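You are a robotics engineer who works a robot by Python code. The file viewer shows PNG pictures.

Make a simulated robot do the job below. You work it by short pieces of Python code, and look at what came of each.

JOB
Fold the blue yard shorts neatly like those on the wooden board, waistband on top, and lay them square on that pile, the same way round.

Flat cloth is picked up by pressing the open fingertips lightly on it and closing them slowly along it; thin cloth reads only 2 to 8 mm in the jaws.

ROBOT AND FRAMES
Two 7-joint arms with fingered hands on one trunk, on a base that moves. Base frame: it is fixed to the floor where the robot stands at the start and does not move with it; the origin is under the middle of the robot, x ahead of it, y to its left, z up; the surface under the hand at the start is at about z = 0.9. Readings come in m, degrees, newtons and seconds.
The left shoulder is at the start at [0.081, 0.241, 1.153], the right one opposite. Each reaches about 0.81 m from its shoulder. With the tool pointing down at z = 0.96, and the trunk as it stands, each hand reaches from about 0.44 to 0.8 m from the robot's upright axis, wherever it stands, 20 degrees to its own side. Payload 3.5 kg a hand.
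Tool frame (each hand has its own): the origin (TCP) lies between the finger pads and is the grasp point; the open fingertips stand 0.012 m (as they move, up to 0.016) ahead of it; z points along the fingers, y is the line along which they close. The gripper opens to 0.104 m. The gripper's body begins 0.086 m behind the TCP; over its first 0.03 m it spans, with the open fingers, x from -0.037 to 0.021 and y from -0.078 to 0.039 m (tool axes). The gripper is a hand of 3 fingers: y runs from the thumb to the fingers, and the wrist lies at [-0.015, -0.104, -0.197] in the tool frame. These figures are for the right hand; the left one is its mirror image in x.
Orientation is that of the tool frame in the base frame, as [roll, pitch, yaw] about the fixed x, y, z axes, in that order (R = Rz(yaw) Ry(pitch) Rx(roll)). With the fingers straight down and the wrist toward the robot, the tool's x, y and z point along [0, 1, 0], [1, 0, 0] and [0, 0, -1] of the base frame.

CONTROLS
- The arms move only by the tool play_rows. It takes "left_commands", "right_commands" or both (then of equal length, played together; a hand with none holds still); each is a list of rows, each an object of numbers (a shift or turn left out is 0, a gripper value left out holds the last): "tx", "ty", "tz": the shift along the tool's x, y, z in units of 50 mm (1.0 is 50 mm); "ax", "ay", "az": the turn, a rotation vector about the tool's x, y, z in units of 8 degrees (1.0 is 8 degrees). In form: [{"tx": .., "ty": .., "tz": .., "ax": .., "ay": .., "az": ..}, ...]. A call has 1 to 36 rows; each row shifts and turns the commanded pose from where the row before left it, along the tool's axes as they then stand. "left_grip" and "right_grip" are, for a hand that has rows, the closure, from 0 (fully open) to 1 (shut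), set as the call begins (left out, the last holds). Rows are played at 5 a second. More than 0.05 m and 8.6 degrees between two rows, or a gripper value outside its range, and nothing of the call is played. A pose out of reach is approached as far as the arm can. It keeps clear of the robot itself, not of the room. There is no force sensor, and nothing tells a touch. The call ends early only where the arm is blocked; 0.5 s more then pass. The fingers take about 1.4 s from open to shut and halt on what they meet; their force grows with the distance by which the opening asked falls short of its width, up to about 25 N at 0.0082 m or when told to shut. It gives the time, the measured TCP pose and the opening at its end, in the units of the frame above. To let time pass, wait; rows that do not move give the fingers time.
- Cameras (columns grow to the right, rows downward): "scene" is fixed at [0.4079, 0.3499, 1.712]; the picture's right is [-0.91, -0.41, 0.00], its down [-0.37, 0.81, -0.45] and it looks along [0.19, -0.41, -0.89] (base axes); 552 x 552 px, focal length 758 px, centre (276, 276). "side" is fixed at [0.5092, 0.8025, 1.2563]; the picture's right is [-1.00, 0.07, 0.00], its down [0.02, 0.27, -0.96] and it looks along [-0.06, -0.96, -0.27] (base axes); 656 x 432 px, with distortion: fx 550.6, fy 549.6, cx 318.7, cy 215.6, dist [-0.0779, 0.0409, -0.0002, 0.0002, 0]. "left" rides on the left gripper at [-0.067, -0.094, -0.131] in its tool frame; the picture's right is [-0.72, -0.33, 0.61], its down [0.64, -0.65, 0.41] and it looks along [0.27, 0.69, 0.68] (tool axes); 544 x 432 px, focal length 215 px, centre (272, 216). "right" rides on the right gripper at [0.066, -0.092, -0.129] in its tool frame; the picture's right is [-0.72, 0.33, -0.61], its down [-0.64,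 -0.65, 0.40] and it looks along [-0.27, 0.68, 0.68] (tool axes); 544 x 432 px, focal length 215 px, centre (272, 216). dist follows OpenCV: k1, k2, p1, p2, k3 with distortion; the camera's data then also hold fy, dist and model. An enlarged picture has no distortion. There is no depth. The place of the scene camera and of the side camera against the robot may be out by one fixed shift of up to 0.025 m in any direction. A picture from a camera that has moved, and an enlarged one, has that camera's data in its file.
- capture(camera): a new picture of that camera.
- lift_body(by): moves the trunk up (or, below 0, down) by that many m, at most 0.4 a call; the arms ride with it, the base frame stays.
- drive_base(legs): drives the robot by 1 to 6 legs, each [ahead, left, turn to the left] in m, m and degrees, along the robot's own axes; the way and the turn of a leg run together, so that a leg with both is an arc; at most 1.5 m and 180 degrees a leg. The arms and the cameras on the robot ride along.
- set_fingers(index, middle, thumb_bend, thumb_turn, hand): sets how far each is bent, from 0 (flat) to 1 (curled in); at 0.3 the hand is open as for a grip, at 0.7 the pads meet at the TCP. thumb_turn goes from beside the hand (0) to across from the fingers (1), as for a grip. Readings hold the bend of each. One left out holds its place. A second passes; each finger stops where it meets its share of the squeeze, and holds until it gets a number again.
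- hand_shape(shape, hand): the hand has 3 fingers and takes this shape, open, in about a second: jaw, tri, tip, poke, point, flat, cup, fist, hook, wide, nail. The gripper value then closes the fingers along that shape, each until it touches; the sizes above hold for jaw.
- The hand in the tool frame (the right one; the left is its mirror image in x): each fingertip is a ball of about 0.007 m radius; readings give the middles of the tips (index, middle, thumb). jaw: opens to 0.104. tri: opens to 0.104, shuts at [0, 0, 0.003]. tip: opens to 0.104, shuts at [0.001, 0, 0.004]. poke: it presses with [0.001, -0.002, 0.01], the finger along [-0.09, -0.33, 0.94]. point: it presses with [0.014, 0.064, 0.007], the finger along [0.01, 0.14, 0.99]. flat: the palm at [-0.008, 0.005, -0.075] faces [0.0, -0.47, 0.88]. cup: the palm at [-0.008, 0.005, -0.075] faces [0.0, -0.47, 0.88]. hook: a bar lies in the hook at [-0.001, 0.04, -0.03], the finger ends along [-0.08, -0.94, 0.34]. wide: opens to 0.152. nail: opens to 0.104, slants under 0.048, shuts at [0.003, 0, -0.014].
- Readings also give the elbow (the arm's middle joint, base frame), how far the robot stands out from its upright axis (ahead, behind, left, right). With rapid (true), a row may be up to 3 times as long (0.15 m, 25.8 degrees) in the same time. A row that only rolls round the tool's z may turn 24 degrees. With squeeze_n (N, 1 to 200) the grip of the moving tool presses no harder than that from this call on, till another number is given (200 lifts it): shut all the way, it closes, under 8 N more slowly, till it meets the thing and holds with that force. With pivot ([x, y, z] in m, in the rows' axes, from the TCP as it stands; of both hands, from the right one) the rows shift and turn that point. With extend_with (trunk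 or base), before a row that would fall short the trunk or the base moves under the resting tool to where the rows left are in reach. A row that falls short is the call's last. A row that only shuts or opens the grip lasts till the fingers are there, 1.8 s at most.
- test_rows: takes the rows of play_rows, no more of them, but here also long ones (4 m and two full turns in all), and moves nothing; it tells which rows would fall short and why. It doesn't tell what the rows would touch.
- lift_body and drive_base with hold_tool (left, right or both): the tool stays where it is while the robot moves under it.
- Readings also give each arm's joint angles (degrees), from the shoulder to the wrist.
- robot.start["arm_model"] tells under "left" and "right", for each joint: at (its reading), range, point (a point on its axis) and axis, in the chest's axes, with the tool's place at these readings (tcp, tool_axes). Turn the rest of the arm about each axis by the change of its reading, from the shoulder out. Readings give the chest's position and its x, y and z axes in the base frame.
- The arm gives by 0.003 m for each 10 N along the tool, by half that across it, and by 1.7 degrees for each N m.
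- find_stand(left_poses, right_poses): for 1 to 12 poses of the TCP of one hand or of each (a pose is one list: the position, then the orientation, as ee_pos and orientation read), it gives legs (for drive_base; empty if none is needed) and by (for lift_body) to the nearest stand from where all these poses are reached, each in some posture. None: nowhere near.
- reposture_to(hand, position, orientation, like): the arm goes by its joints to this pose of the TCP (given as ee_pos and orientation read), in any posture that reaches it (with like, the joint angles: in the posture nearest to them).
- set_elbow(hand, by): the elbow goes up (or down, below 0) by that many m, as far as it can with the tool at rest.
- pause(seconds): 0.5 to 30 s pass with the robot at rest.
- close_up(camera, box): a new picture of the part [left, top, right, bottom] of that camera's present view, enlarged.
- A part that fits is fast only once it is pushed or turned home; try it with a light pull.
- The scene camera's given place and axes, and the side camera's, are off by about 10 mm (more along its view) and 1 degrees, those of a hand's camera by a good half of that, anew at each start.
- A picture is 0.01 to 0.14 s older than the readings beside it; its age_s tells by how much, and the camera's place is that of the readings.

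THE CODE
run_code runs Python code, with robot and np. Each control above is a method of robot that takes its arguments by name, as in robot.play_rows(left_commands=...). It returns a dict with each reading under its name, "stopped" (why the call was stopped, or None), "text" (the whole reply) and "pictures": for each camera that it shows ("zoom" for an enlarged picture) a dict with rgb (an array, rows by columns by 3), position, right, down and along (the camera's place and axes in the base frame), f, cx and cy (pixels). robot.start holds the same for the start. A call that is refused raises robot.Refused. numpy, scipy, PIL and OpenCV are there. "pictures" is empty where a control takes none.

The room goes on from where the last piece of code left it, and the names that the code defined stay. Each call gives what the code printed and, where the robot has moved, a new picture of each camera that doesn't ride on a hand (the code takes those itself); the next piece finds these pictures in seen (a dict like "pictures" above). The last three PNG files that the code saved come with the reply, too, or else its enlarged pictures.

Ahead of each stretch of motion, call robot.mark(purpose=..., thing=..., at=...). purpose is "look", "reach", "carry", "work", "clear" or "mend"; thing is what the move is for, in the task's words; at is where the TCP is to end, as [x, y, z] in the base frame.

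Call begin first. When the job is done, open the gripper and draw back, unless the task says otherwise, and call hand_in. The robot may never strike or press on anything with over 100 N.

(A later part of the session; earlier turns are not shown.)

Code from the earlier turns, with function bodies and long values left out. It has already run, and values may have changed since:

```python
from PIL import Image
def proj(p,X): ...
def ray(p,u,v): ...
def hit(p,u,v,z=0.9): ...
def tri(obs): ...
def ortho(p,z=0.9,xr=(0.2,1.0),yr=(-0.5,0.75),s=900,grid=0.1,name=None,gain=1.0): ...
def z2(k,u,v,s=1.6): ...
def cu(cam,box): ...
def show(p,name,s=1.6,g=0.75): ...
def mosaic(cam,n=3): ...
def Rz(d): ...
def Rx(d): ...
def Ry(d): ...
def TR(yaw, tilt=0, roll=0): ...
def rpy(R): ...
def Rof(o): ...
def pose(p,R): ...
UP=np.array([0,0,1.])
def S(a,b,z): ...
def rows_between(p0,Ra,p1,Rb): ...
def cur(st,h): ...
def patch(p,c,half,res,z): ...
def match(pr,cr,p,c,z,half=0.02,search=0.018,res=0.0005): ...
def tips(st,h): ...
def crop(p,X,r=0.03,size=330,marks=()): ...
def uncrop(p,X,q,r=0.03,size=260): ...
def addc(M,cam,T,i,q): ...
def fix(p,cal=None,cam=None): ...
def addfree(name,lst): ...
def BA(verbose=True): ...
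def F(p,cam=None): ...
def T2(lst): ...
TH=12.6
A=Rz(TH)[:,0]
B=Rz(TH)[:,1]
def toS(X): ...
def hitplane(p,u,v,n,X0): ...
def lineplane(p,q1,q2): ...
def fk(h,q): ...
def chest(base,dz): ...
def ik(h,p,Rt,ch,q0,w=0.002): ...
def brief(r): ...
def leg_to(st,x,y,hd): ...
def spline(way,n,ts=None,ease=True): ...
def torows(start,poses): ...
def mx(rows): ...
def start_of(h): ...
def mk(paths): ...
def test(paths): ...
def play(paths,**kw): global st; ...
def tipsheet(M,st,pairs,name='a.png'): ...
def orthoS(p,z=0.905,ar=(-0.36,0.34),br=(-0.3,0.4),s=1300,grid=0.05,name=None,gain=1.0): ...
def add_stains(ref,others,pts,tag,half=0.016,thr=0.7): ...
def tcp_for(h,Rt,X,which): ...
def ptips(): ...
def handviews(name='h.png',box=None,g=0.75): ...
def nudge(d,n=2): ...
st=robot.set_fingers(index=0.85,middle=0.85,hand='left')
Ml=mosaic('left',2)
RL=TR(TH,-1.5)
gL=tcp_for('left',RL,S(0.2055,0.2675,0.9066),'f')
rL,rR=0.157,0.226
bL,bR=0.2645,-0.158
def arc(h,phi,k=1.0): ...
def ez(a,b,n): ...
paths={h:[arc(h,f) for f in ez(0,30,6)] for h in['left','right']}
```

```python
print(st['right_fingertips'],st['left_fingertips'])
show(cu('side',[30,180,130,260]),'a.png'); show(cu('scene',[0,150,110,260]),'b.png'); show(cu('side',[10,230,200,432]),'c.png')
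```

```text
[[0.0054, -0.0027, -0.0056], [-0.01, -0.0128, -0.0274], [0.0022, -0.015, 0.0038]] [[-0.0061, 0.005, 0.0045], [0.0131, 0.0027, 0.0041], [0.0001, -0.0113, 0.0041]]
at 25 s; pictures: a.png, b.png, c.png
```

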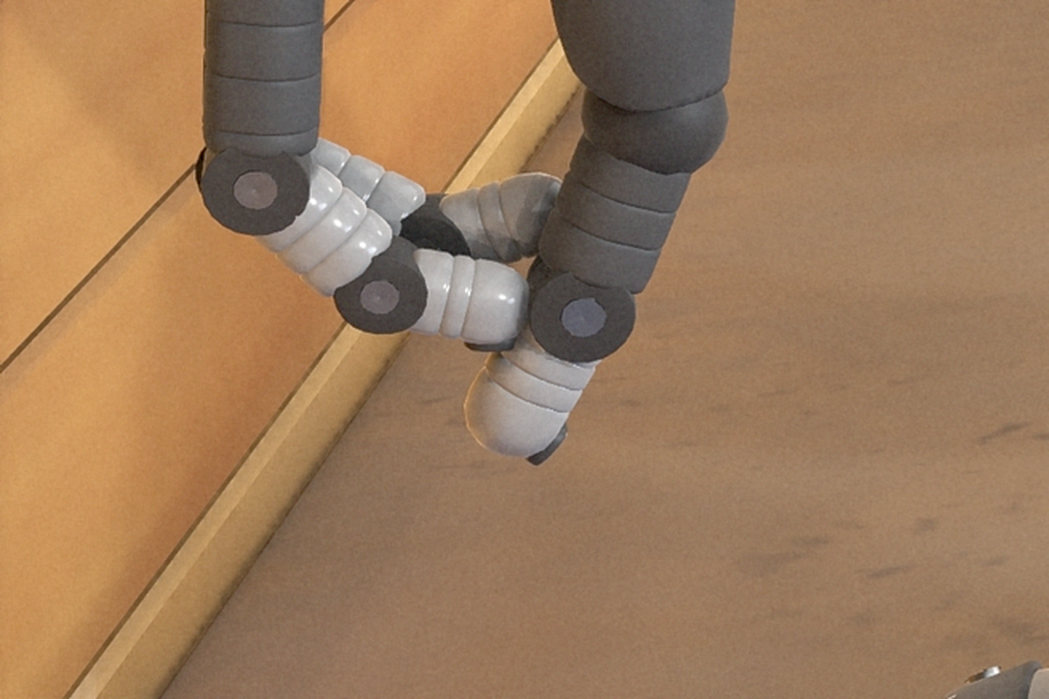

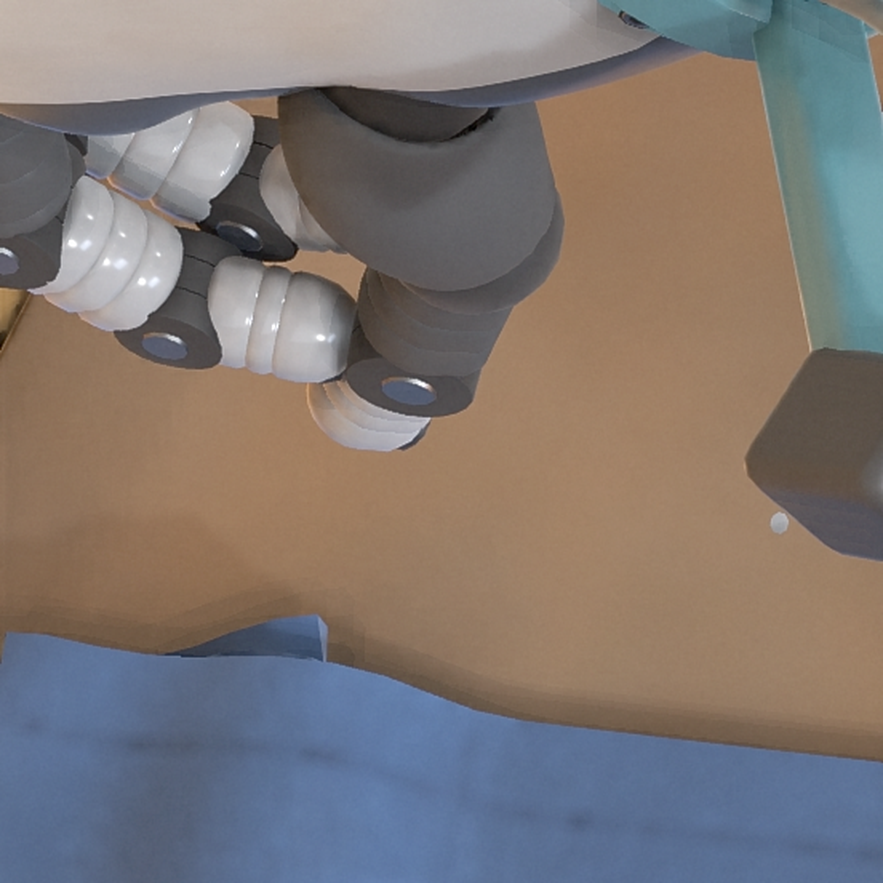

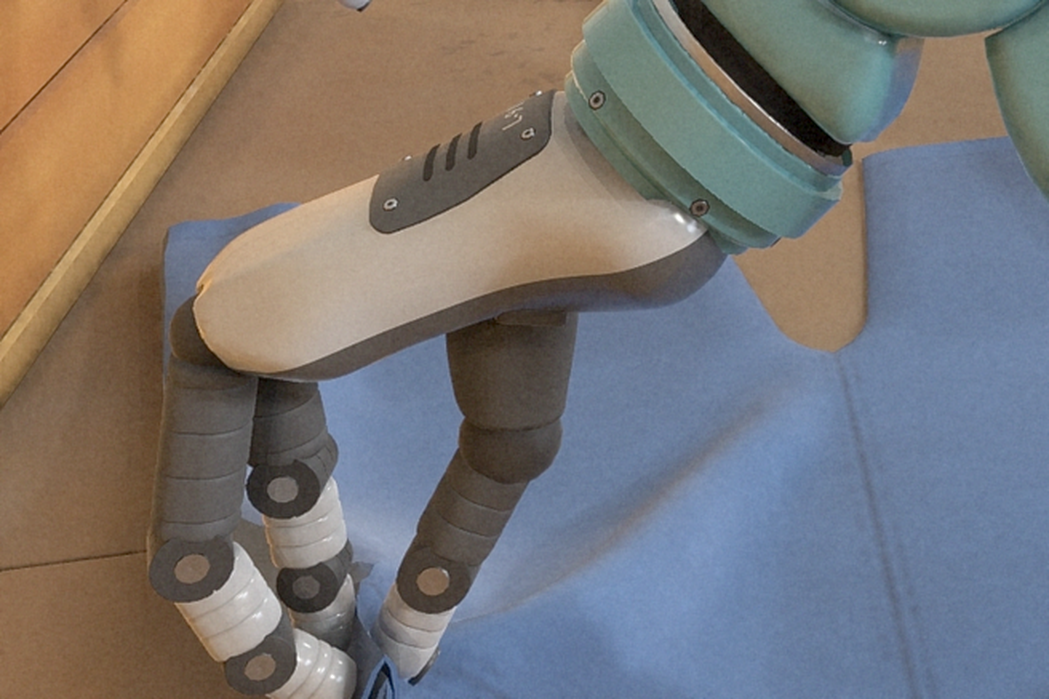

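```python
Mr=mosaic('right',2); Ms=mosaic('scene',2)
Image.fromarray(Mr['rgb']).save('a.png')
i1=orthoS(F(Mr),z=0.907,ar=(0.0,0.32),br=(-0.24,0.12),s=2200,grid=0.02,gain=1.2)
i2=orthoS(F(Ms),z=0.907,ar=(0.0,0.32),br=(-0.24,0.12),s=2200,grid=0.02,gain=1.2)
Image.fromarray(np.hstack([np.array(i1),np.array(i2)])).save('b.png')
handviews()
```

```text
at 25 s; pictures: a.png, b.png, h.png
```

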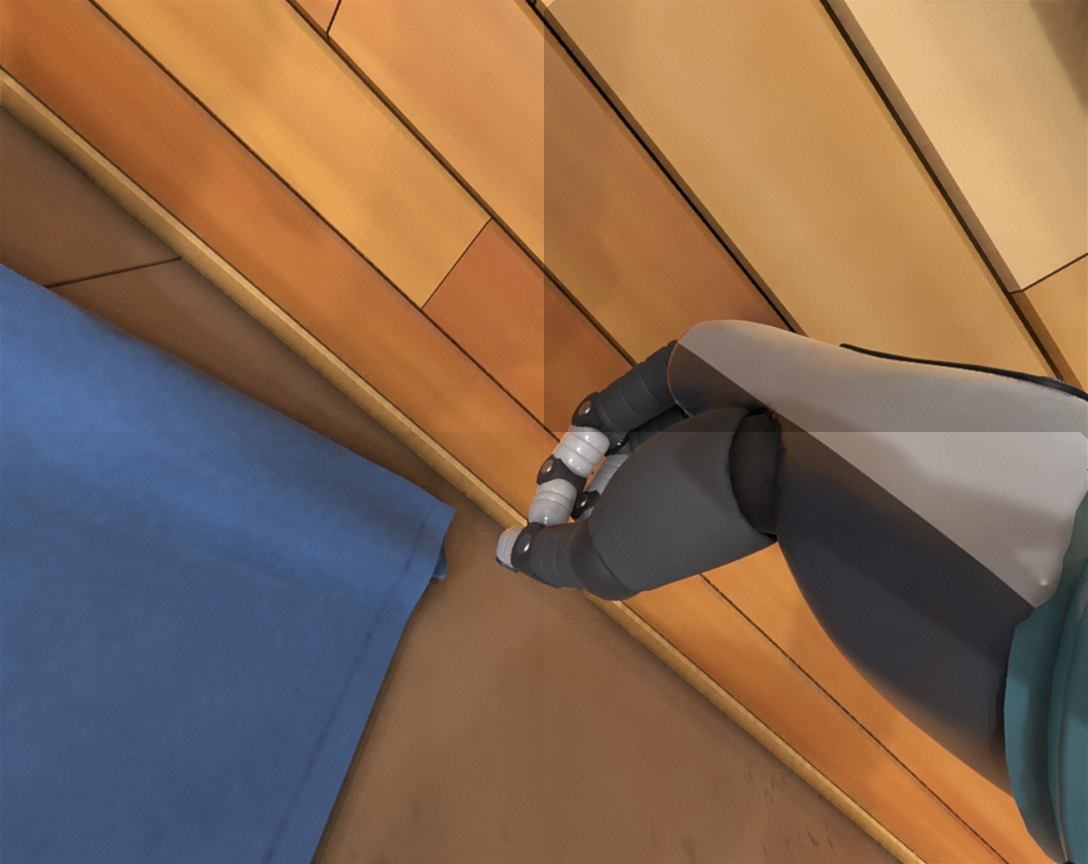

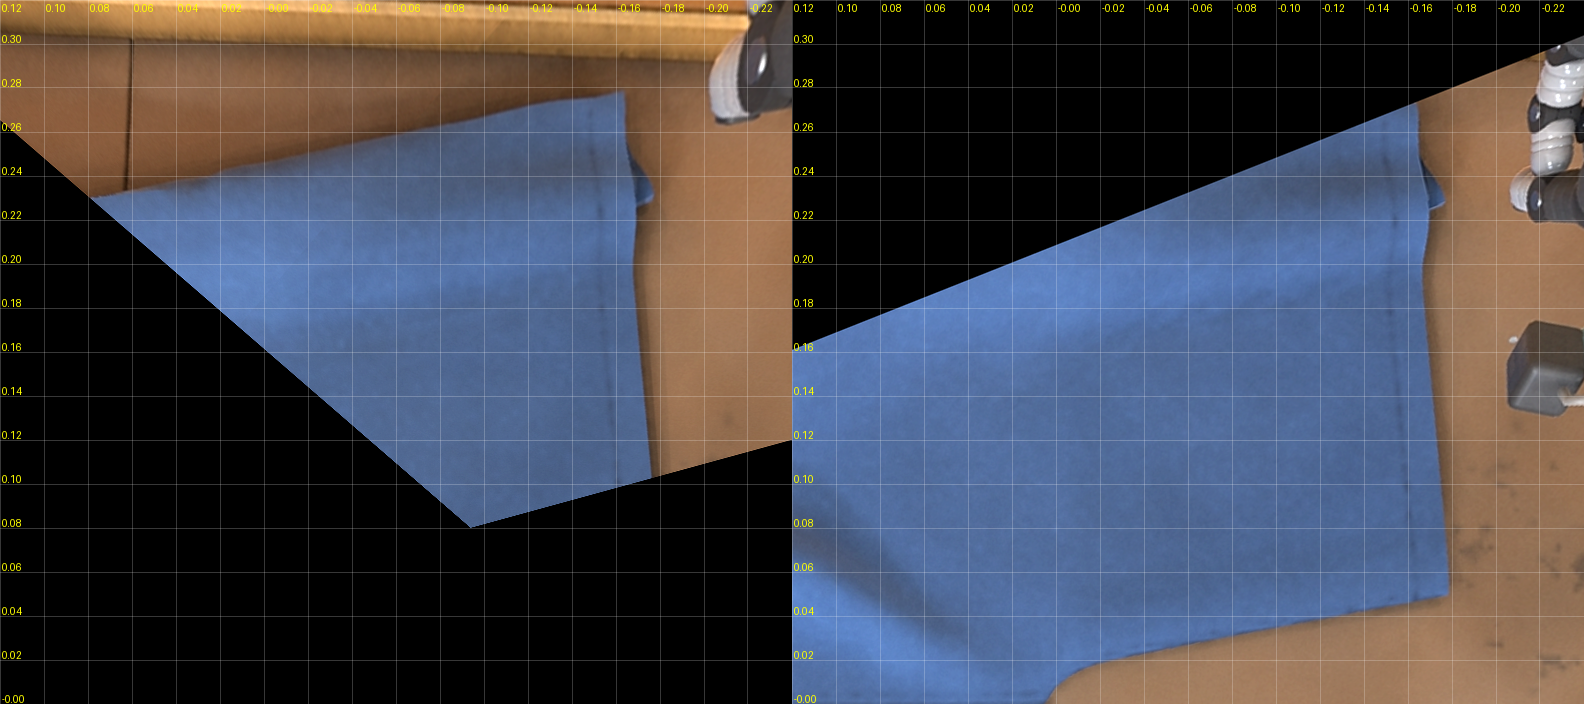

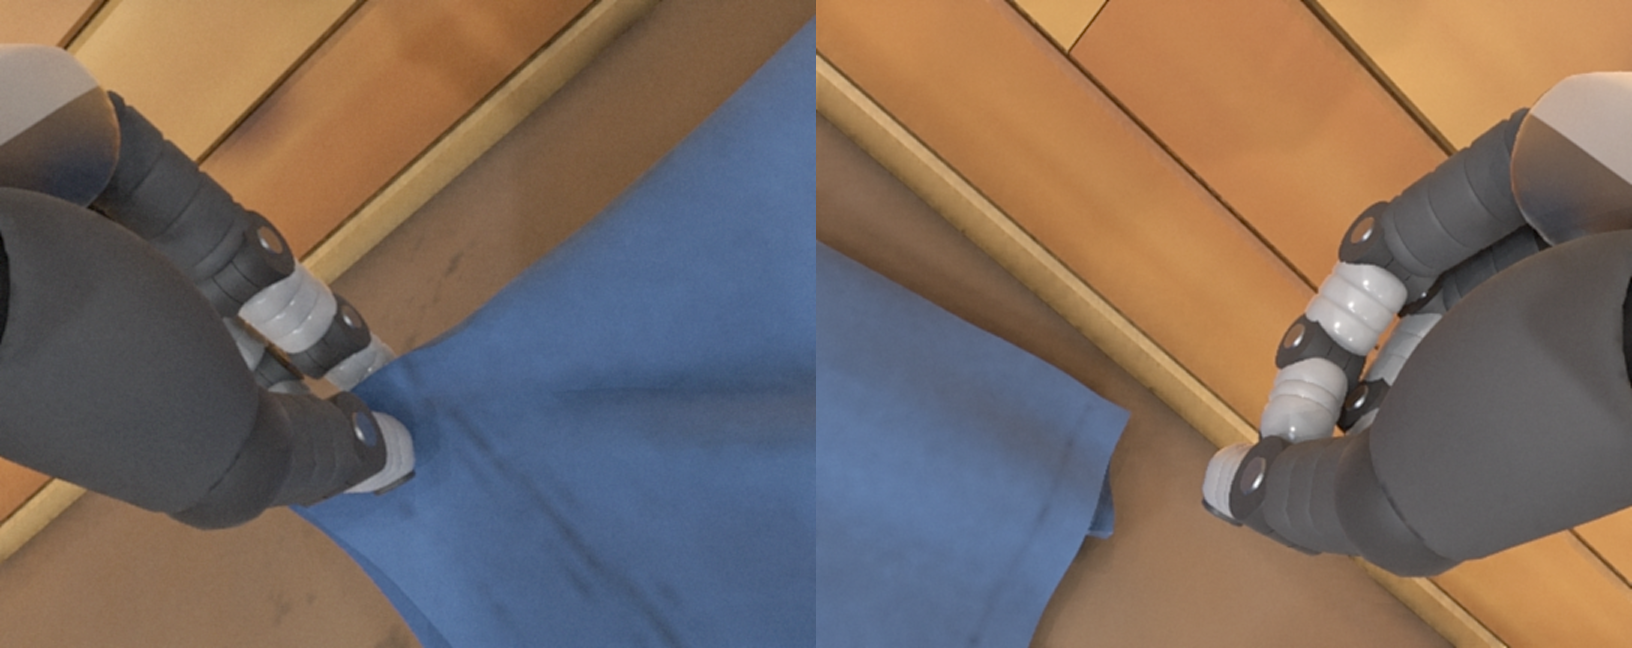

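```python
zs=cu('side',[30,270,110,323]); show(zs,'a.png')
zr=cu('right',[170,220,250,310]); show(zr,'b.png')
robot.mark(purpose='mend',thing='hem corner of the blue shorts',at=[float(v) for v in S(0.226,-0.14,0.93)])
st=robot.set_fingers(index=0.33,middle=0.33,thumb_bend=0.77,hand='right'); print(st['right_fingertips'],st['right_bend']); brief(st)
```

```text
[[0.0049, 0.0326, 0.0023], [-0.011, 0.0298, 0.0034], [0.0036, 0.0054, -0.0012]] [0.51, 0.53, 0.77, 1.0]
t 25.9 stopped None base [0.0251, 0.0602, 17.7] chest [0.1407, 0.1007, 1.0057]
  left S [0.1366 0.2644 0.9898] [168.0, 0.0, 102.6] w 0.0 bend [0.67, 0.71, 0.7, 1.0] q [100.5, 16.9, -35.6, 74.8, 33.9, -91.7, 24.3] elb [0.343, 0.493, 0.974]
  right S [ 0.1951 -0.1584  1.0248] [168.4, 0.0, 102.5] w 0.0126 bend [0.51, 0.53, 0.77, 1.0] q [124.5, 31.4, -74.9, 62.8, -117.7, 76.2, -144.7] elb [0.521, -0.17, 1.075]
at 26 s; pictures: scene, side, a.png, b.png
```

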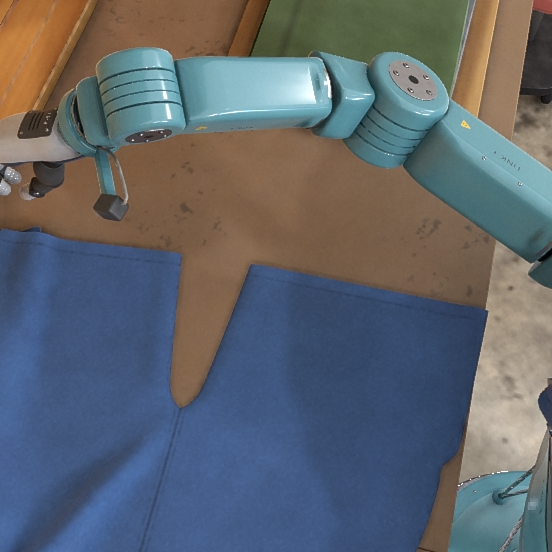

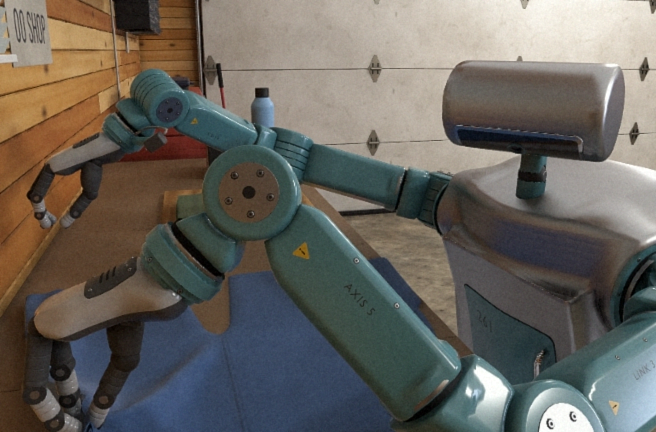

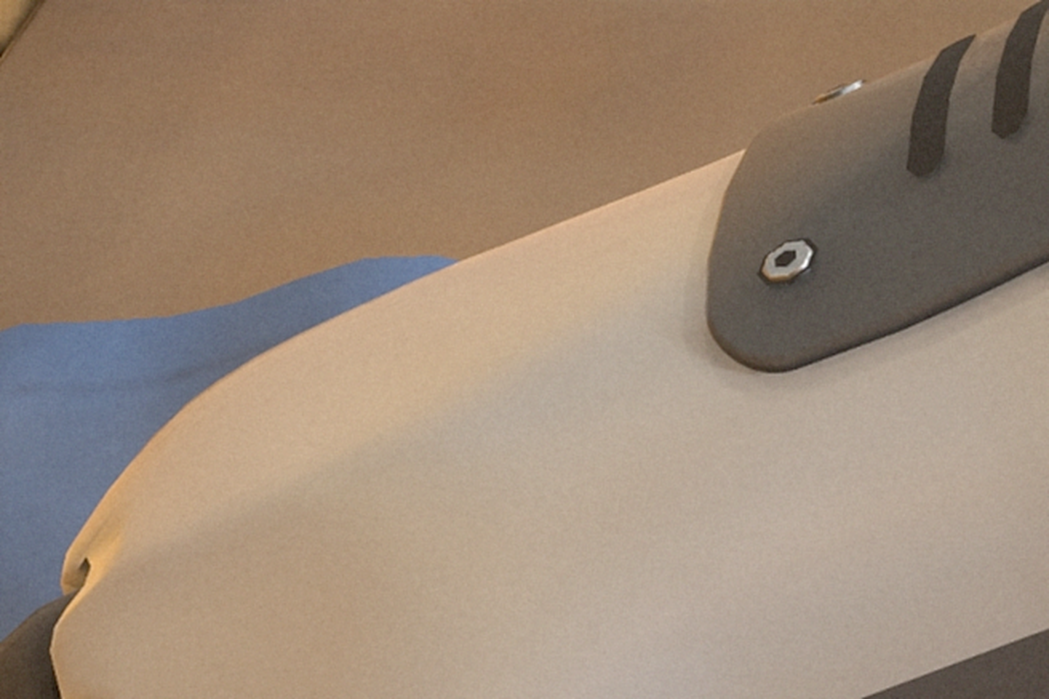

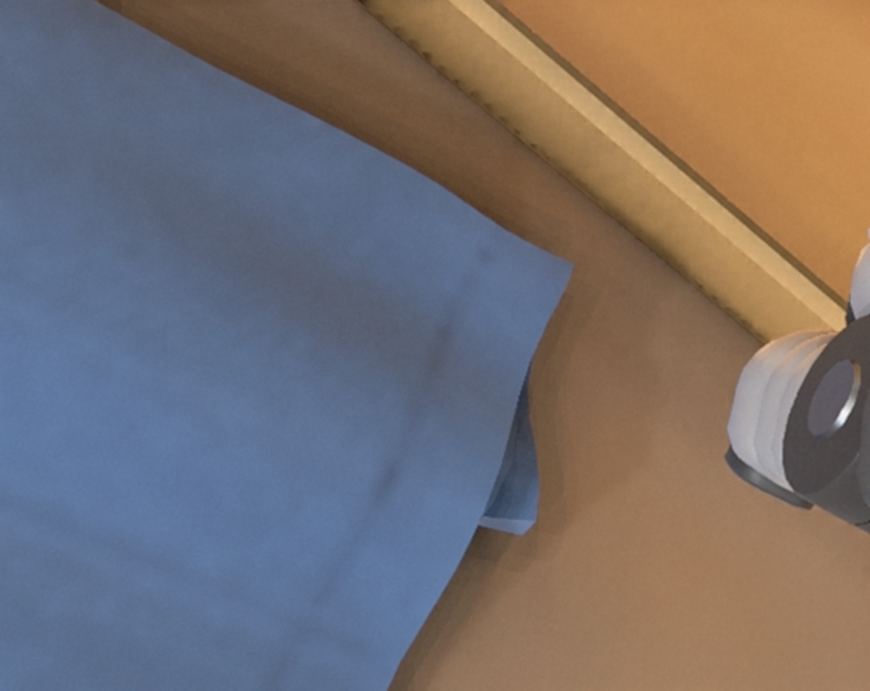

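```python
zs=cu('side',[10,275,90,328]); show(zs,'a.png')
r=robot.capture(camera='right'); st=r if 'right_fingertips' in r else st
print(st['time'],st['right_fingertips'],st['right_bend'])
```

```text
25.9 [[0.0049, 0.0326, 0.0023], [-0.011, 0.0298, 0.0034], [0.0036, 0.0054, -0.0012]] [0.51, 0.53, 0.77, 1.0]
at 26 s; pictures: a.png
```

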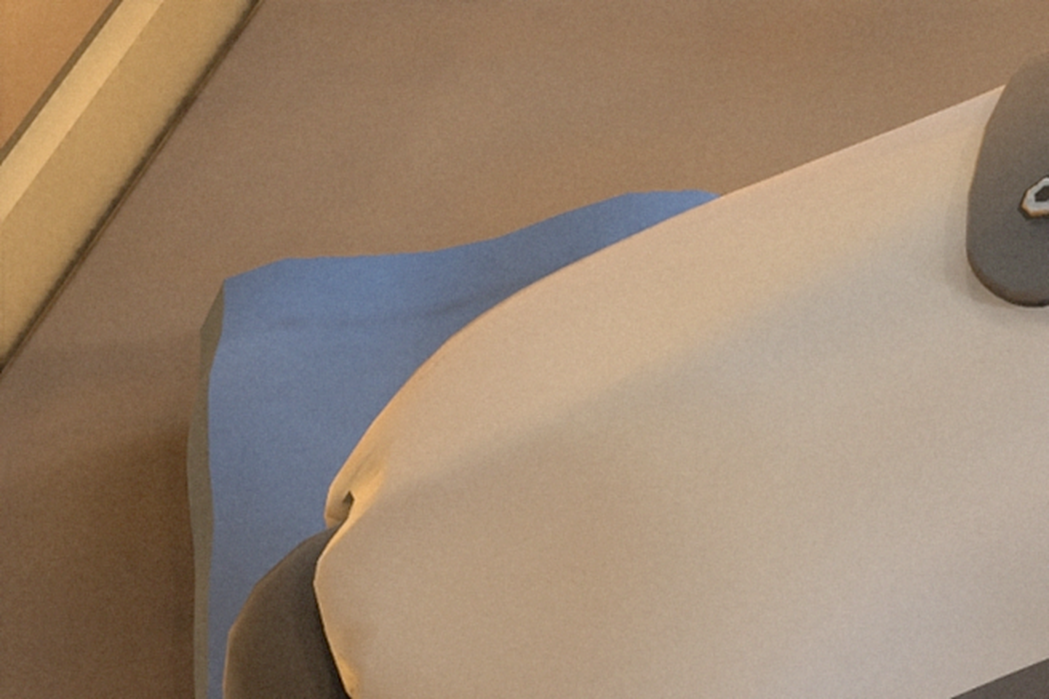

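```python
X,e=T2([(zs,'side',225/1.6,281/1.6),(zr,'right',574/1.6,264/1.6)]); print(toS(X),e)
zsF=F(zs,'side')
for q in [(202,325),(280,260),(400,255),(500,237),(660,191)]:
    print(q,np.round(toS(hitplane(zsF,q[0]/1.6,q[1]/1.6,B,S(0,toS(X)[1],0))),4))
for q in [(188,440),(195,600),(195,690)]:
    print(q,np.round(toS(hit(zsF,q[0]/1.6,q[1]/1.6,0.909)),4))
```

```text
[ 0.26926145 -0.16009313  0.9163    ] [0.9 0.9]
(202, 325) [ 0.2718 -0.1601  0.9105]
(280, 260) [ 0.2625 -0.1601  0.9176]
(400, 255) [ 0.2498 -0.1601  0.9166]
(500, 237) [ 0.239  -0.1601  0.9175]
(660, 191) [ 0.2211 -0.1601  0.9212]
(188, 440) [ 0.2675 -0.131   0.909 ]
(195, 600) [ 0.2581 -0.0887  0.909 ]
(195, 690) [ 0.2536 -0.0667  0.909 ]
at 26 s; pictures: none, as the robot has not moved
```

```python
RR=TR(TH,-3)
tf=np.array([-0.0025,0.0546,0.004])
gR=S(0.2795,-0.138,0.9075)-RR@tf; print(toS(gR))
pR=spline([start_of('right'),(gR+0.04*UP-0.002*A,TR(TH,0)),(gR+0.015*UP,RR),(gR,RR)],10,ts=[0,0.5,0.75,1])
k=mk({'right':pR}); t=robot.test_rows(**k)['text']; print(t)
if t.startswith('every'):
    play({'right':pR}); ptips(); handviews(); show(cu('side',[0,260,100,327]),'a.png')
```

```text
[ 0.22518417 -0.1355      0.91435206]
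every row is in reach
right fingertips at the last pose, as now bent (base frame): [[0.89, 0.092, 0.91], [0.891, 0.076, 0.91], [0.864, 0.085, 0.916]]
right off (a,b,z mm) [-1.1 -0.1  0.5] deg 0.3
t 28.3 stopped None base [0.0251, 0.0602, 17.7] chest [0.1407, 0.1007, 1.0057]
  left S [0.1365 0.2643 0.9897] [168.0, 0.0, 102.6] w 0.0 bend [0.67, 0.71, 0.7, 1.0] q [100.5, 16.9, -35.6, 74.8, 33.9, -91.6, 24.3] elb [0.343, 0.493, 0.974]
  right S [ 0.2241 -0.1356  0.9149] [-177.0, -0.3, 102.6] w 0.0337 bend [0.33, 0.33, 0.8, 1.0] q [118.5, 13.4, -75.7, 27.7, -111.4, 72.7, -160.6] elb [0.526, -0.073, 1.051]
left [[0.1424, 0.2582, 0.9863], [0.14, 0.2774, 0.9863], [0.1263, 0.2644, 0.9833]]
right [[0.2767, -0.1296, 0.9084], [0.2788, -0.1467, 0.9078], [0.2296, -0.132, 0.9158]]
at 28 s; pictures: scene, side, h.png, a.png
```

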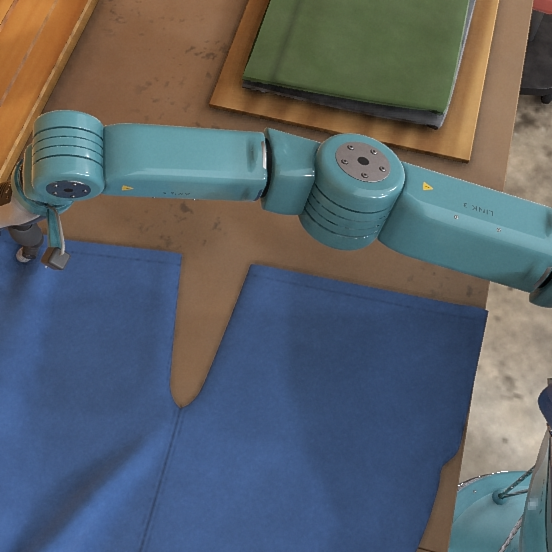

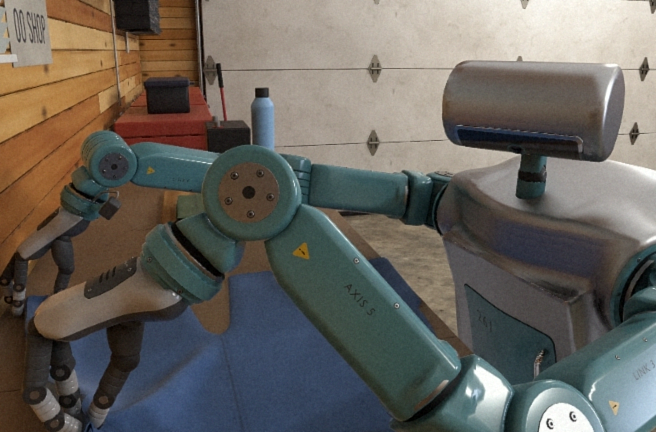

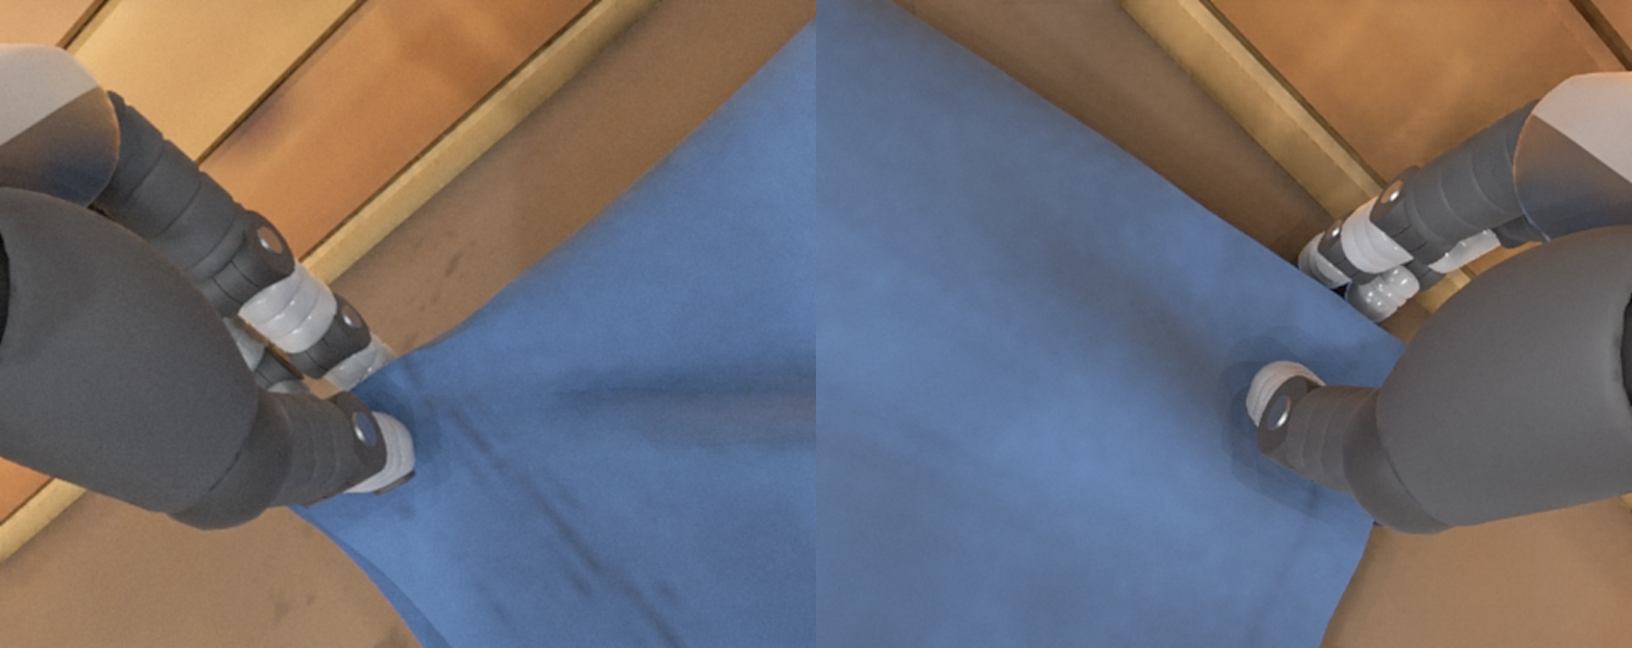

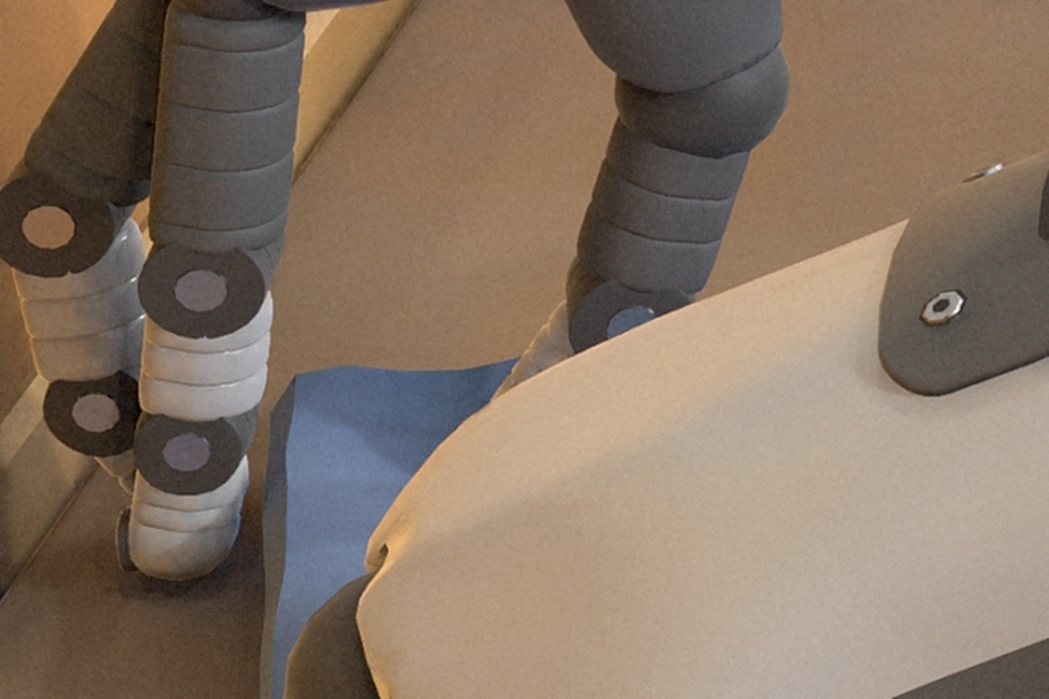

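```python
g=start_of('right')[0]
play({'right':[(g+0.001*UP,RR),(g+0.0022*UP+0.003*A,RR),(g+0.0025*UP+0.006*A,RR)]+[(g+0.0025*UP+0.008*A,RR)]*4},right_grip=1.0)
ptips(); print(st['right_fingertips']); handviews(); show(cu('side',[0,260,100,327]),'a.png')
```

```text
right off (a,b,z mm) [-2.9 -0.3 -0.4] deg 0.2
t 31.5 stopped None base [0.0251, 0.0602, 17.7] chest [0.1413, 0.1009, 1.0044]
  left S [0.1366 0.2644 0.9898] [168.0, 0.0, 102.6] w 0.0 bend [0.67, 0.71, 0.7, 1.0] q [100.8, 16.9, -35.6, 74.8, 34.0, -91.8, 24.3] elb [0.344, 0.493, 0.974]
  right S [ 0.2303 -0.1358  0.9165] [-177.0, -0.2, 102.6] w 0.033 bend [0.34, 0.55, 0.76, 1.0] q [125.5, 5.7, -124.5, 13.0, -61.0, 64.7, -168.8] elb [0.516, -0.038, 1.063]
left [[0.1424, 0.2583, 0.9864], [0.1401, 0.2775, 0.9864], [0.1264, 0.2645, 0.9834]]
right [[0.283, -0.1307, 0.9085], [0.2561, -0.1474, 0.911], [0.2242, -0.1358, 0.9139]]
[[0.0051, 0.053, 0.0053], [-0.0116, 0.026, 0.0041], [0.0, -0.006, 0.0029]]
at 32 s; pictures: scene, side, h.png, a.png
```

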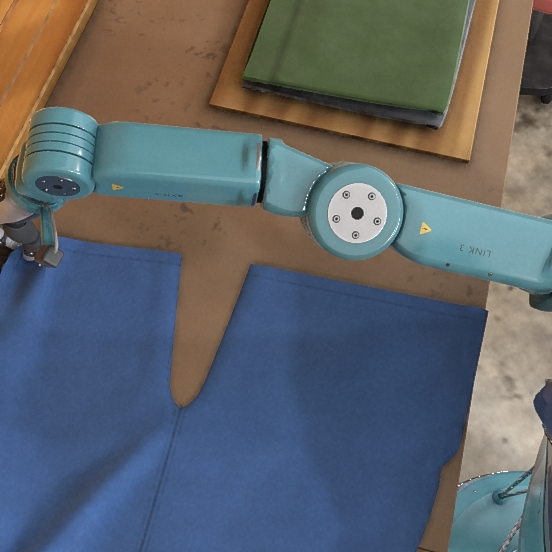

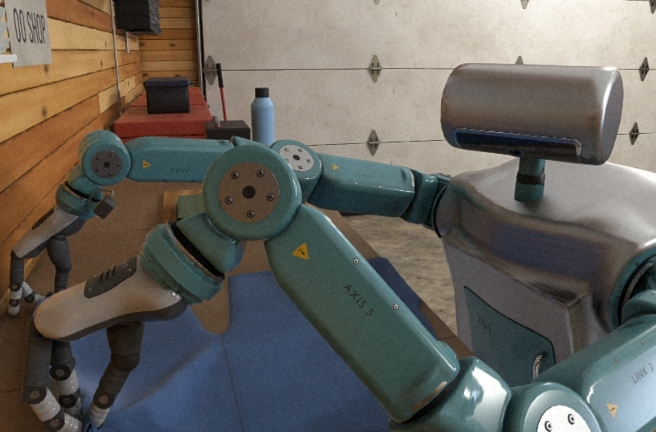

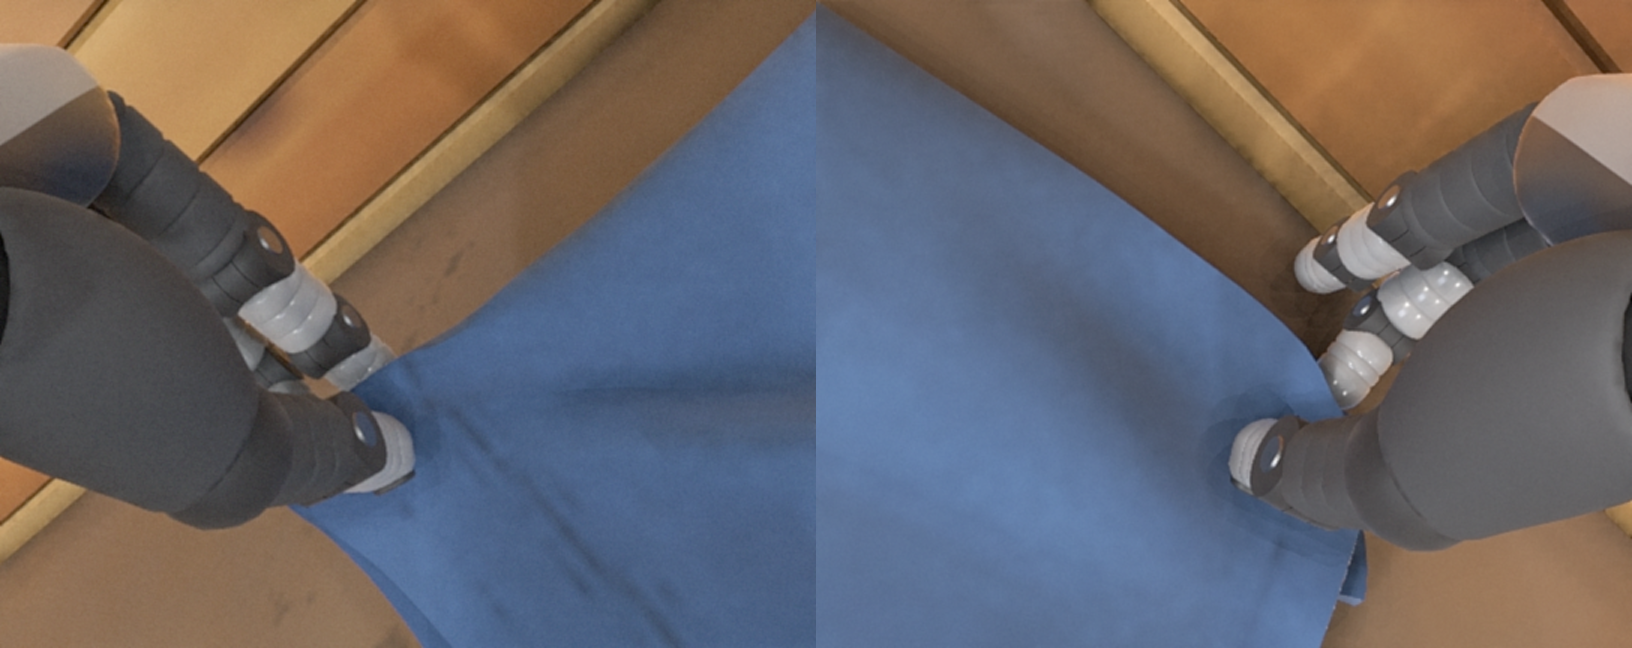

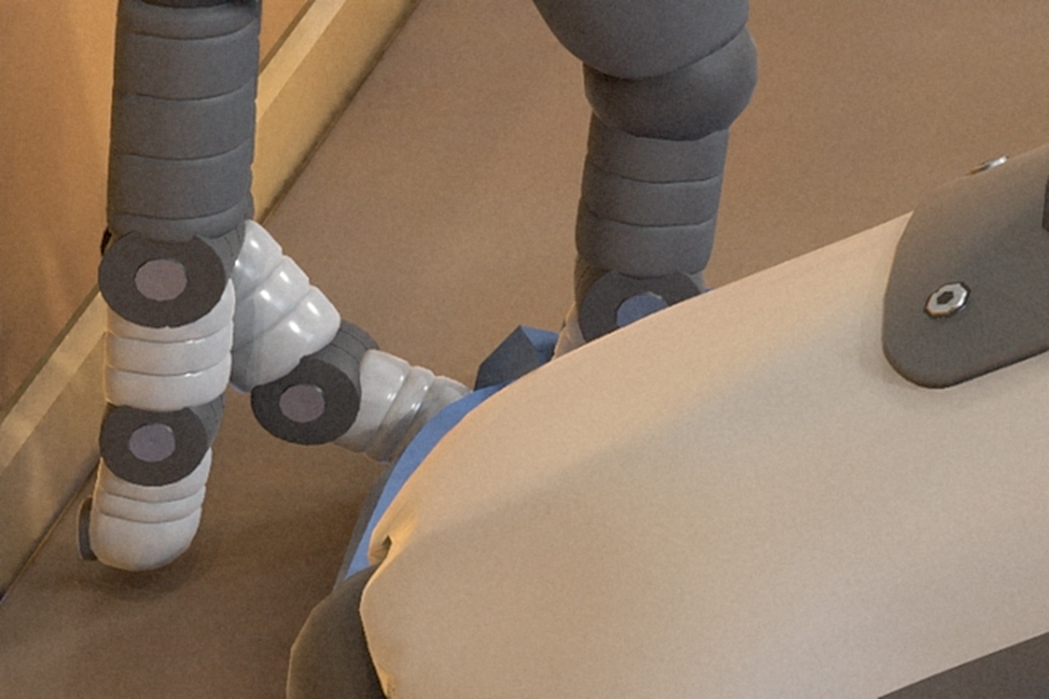

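```python
handviews(); show(cu('side',[0,260,100,327]),'a.png')
```

```text
at 33 s; pictures: h.png, a.png
```

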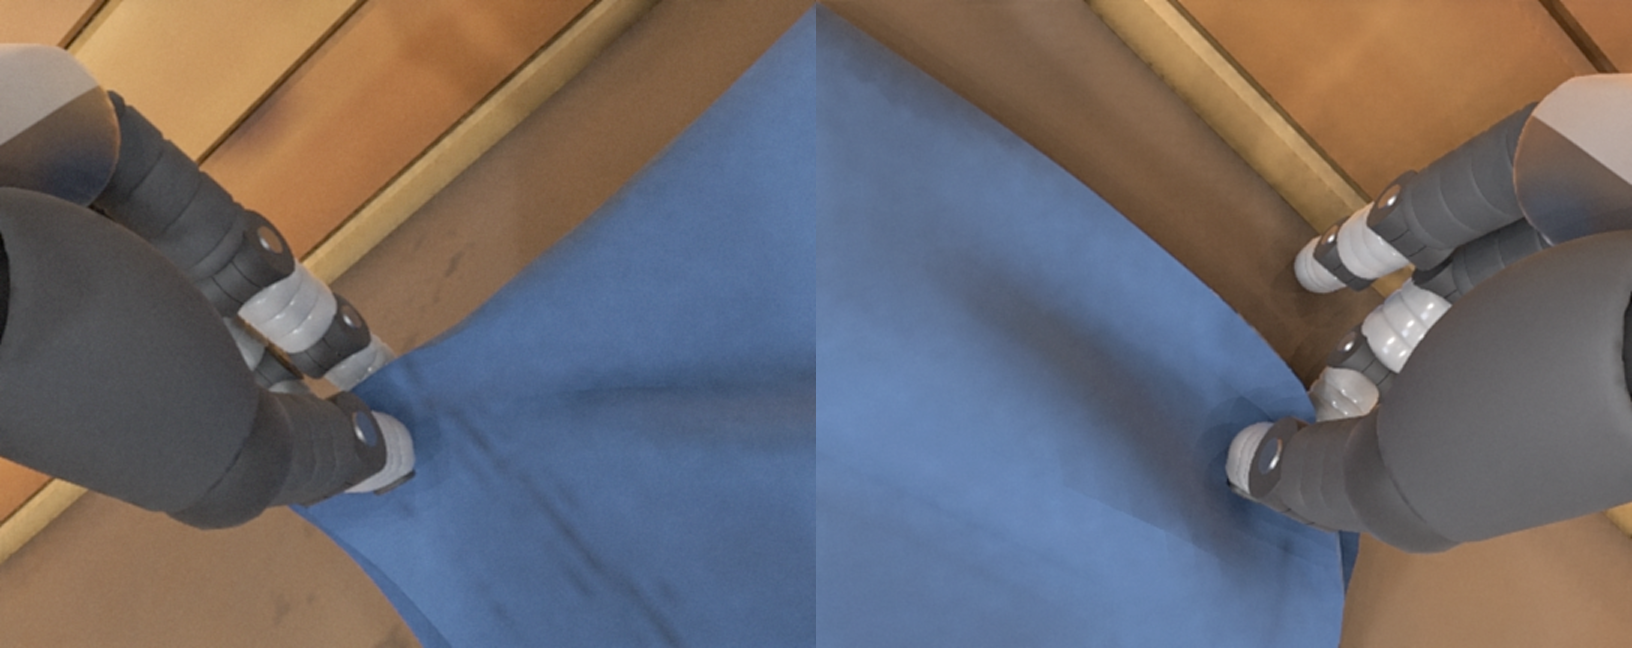

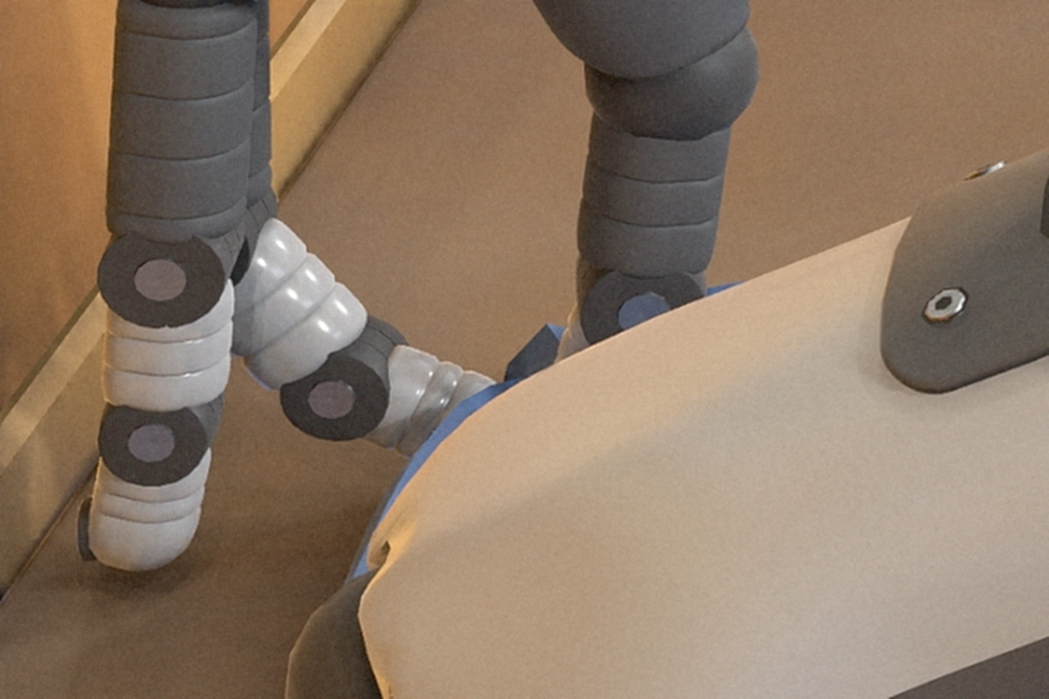

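```python
g=S(0.224,-0.1358,0.9175)
play({'right':spline([start_of('right'),(g,TR(TH,-1))],3)+[(g,TR(TH,-1))]*3},right_grip=1.0)
ptips(); print(st['right_fingertips']); handviews(); show(cu('side',[0,260,100,327]),'a.png')
```

```text
right off (a,b,z mm) [-0.5  0.1  0. ] deg 0.37
t 34.2 stopped None base [0.0251, 0.0602, 17.7] chest [0.1415, 0.1009, 1.0039]
  left S [0.1366 0.2644 0.9898] [168.0, 0.0, 102.6] w 0.0 bend [0.67, 0.71, 0.7, 1.0] q [100.9, 16.9, -35.6, 74.8, 34.0, -91.9, 24.3] elb [0.344, 0.493, 0.973]
  right S [ 0.2235 -0.1357  0.9175] [-178.8, -0.3, 102.7] w 0.0192 bend [0.46, 0.74, 0.77, 1.0] q [131.1, 15.2, -121.6, 35.8, -71.2, 59.1, -155.8] elb [0.519, -0.089, 1.09]
left [[0.1424, 0.2583, 0.9864], [0.1401, 0.2775, 0.9864], [0.1264, 0.2645, 0.9834]]
right [[0.2582, -0.1306, 0.9094], [0.2187, -0.1458, 0.9181], [0.2428, -0.1287, 0.925]]
[[0.005, 0.0349, 0.0074], [-0.0101, -0.0048, -0.0006], [0.007, 0.0192, -0.0079]]
at 34 s; pictures: scene, side, h.png, a.png
```

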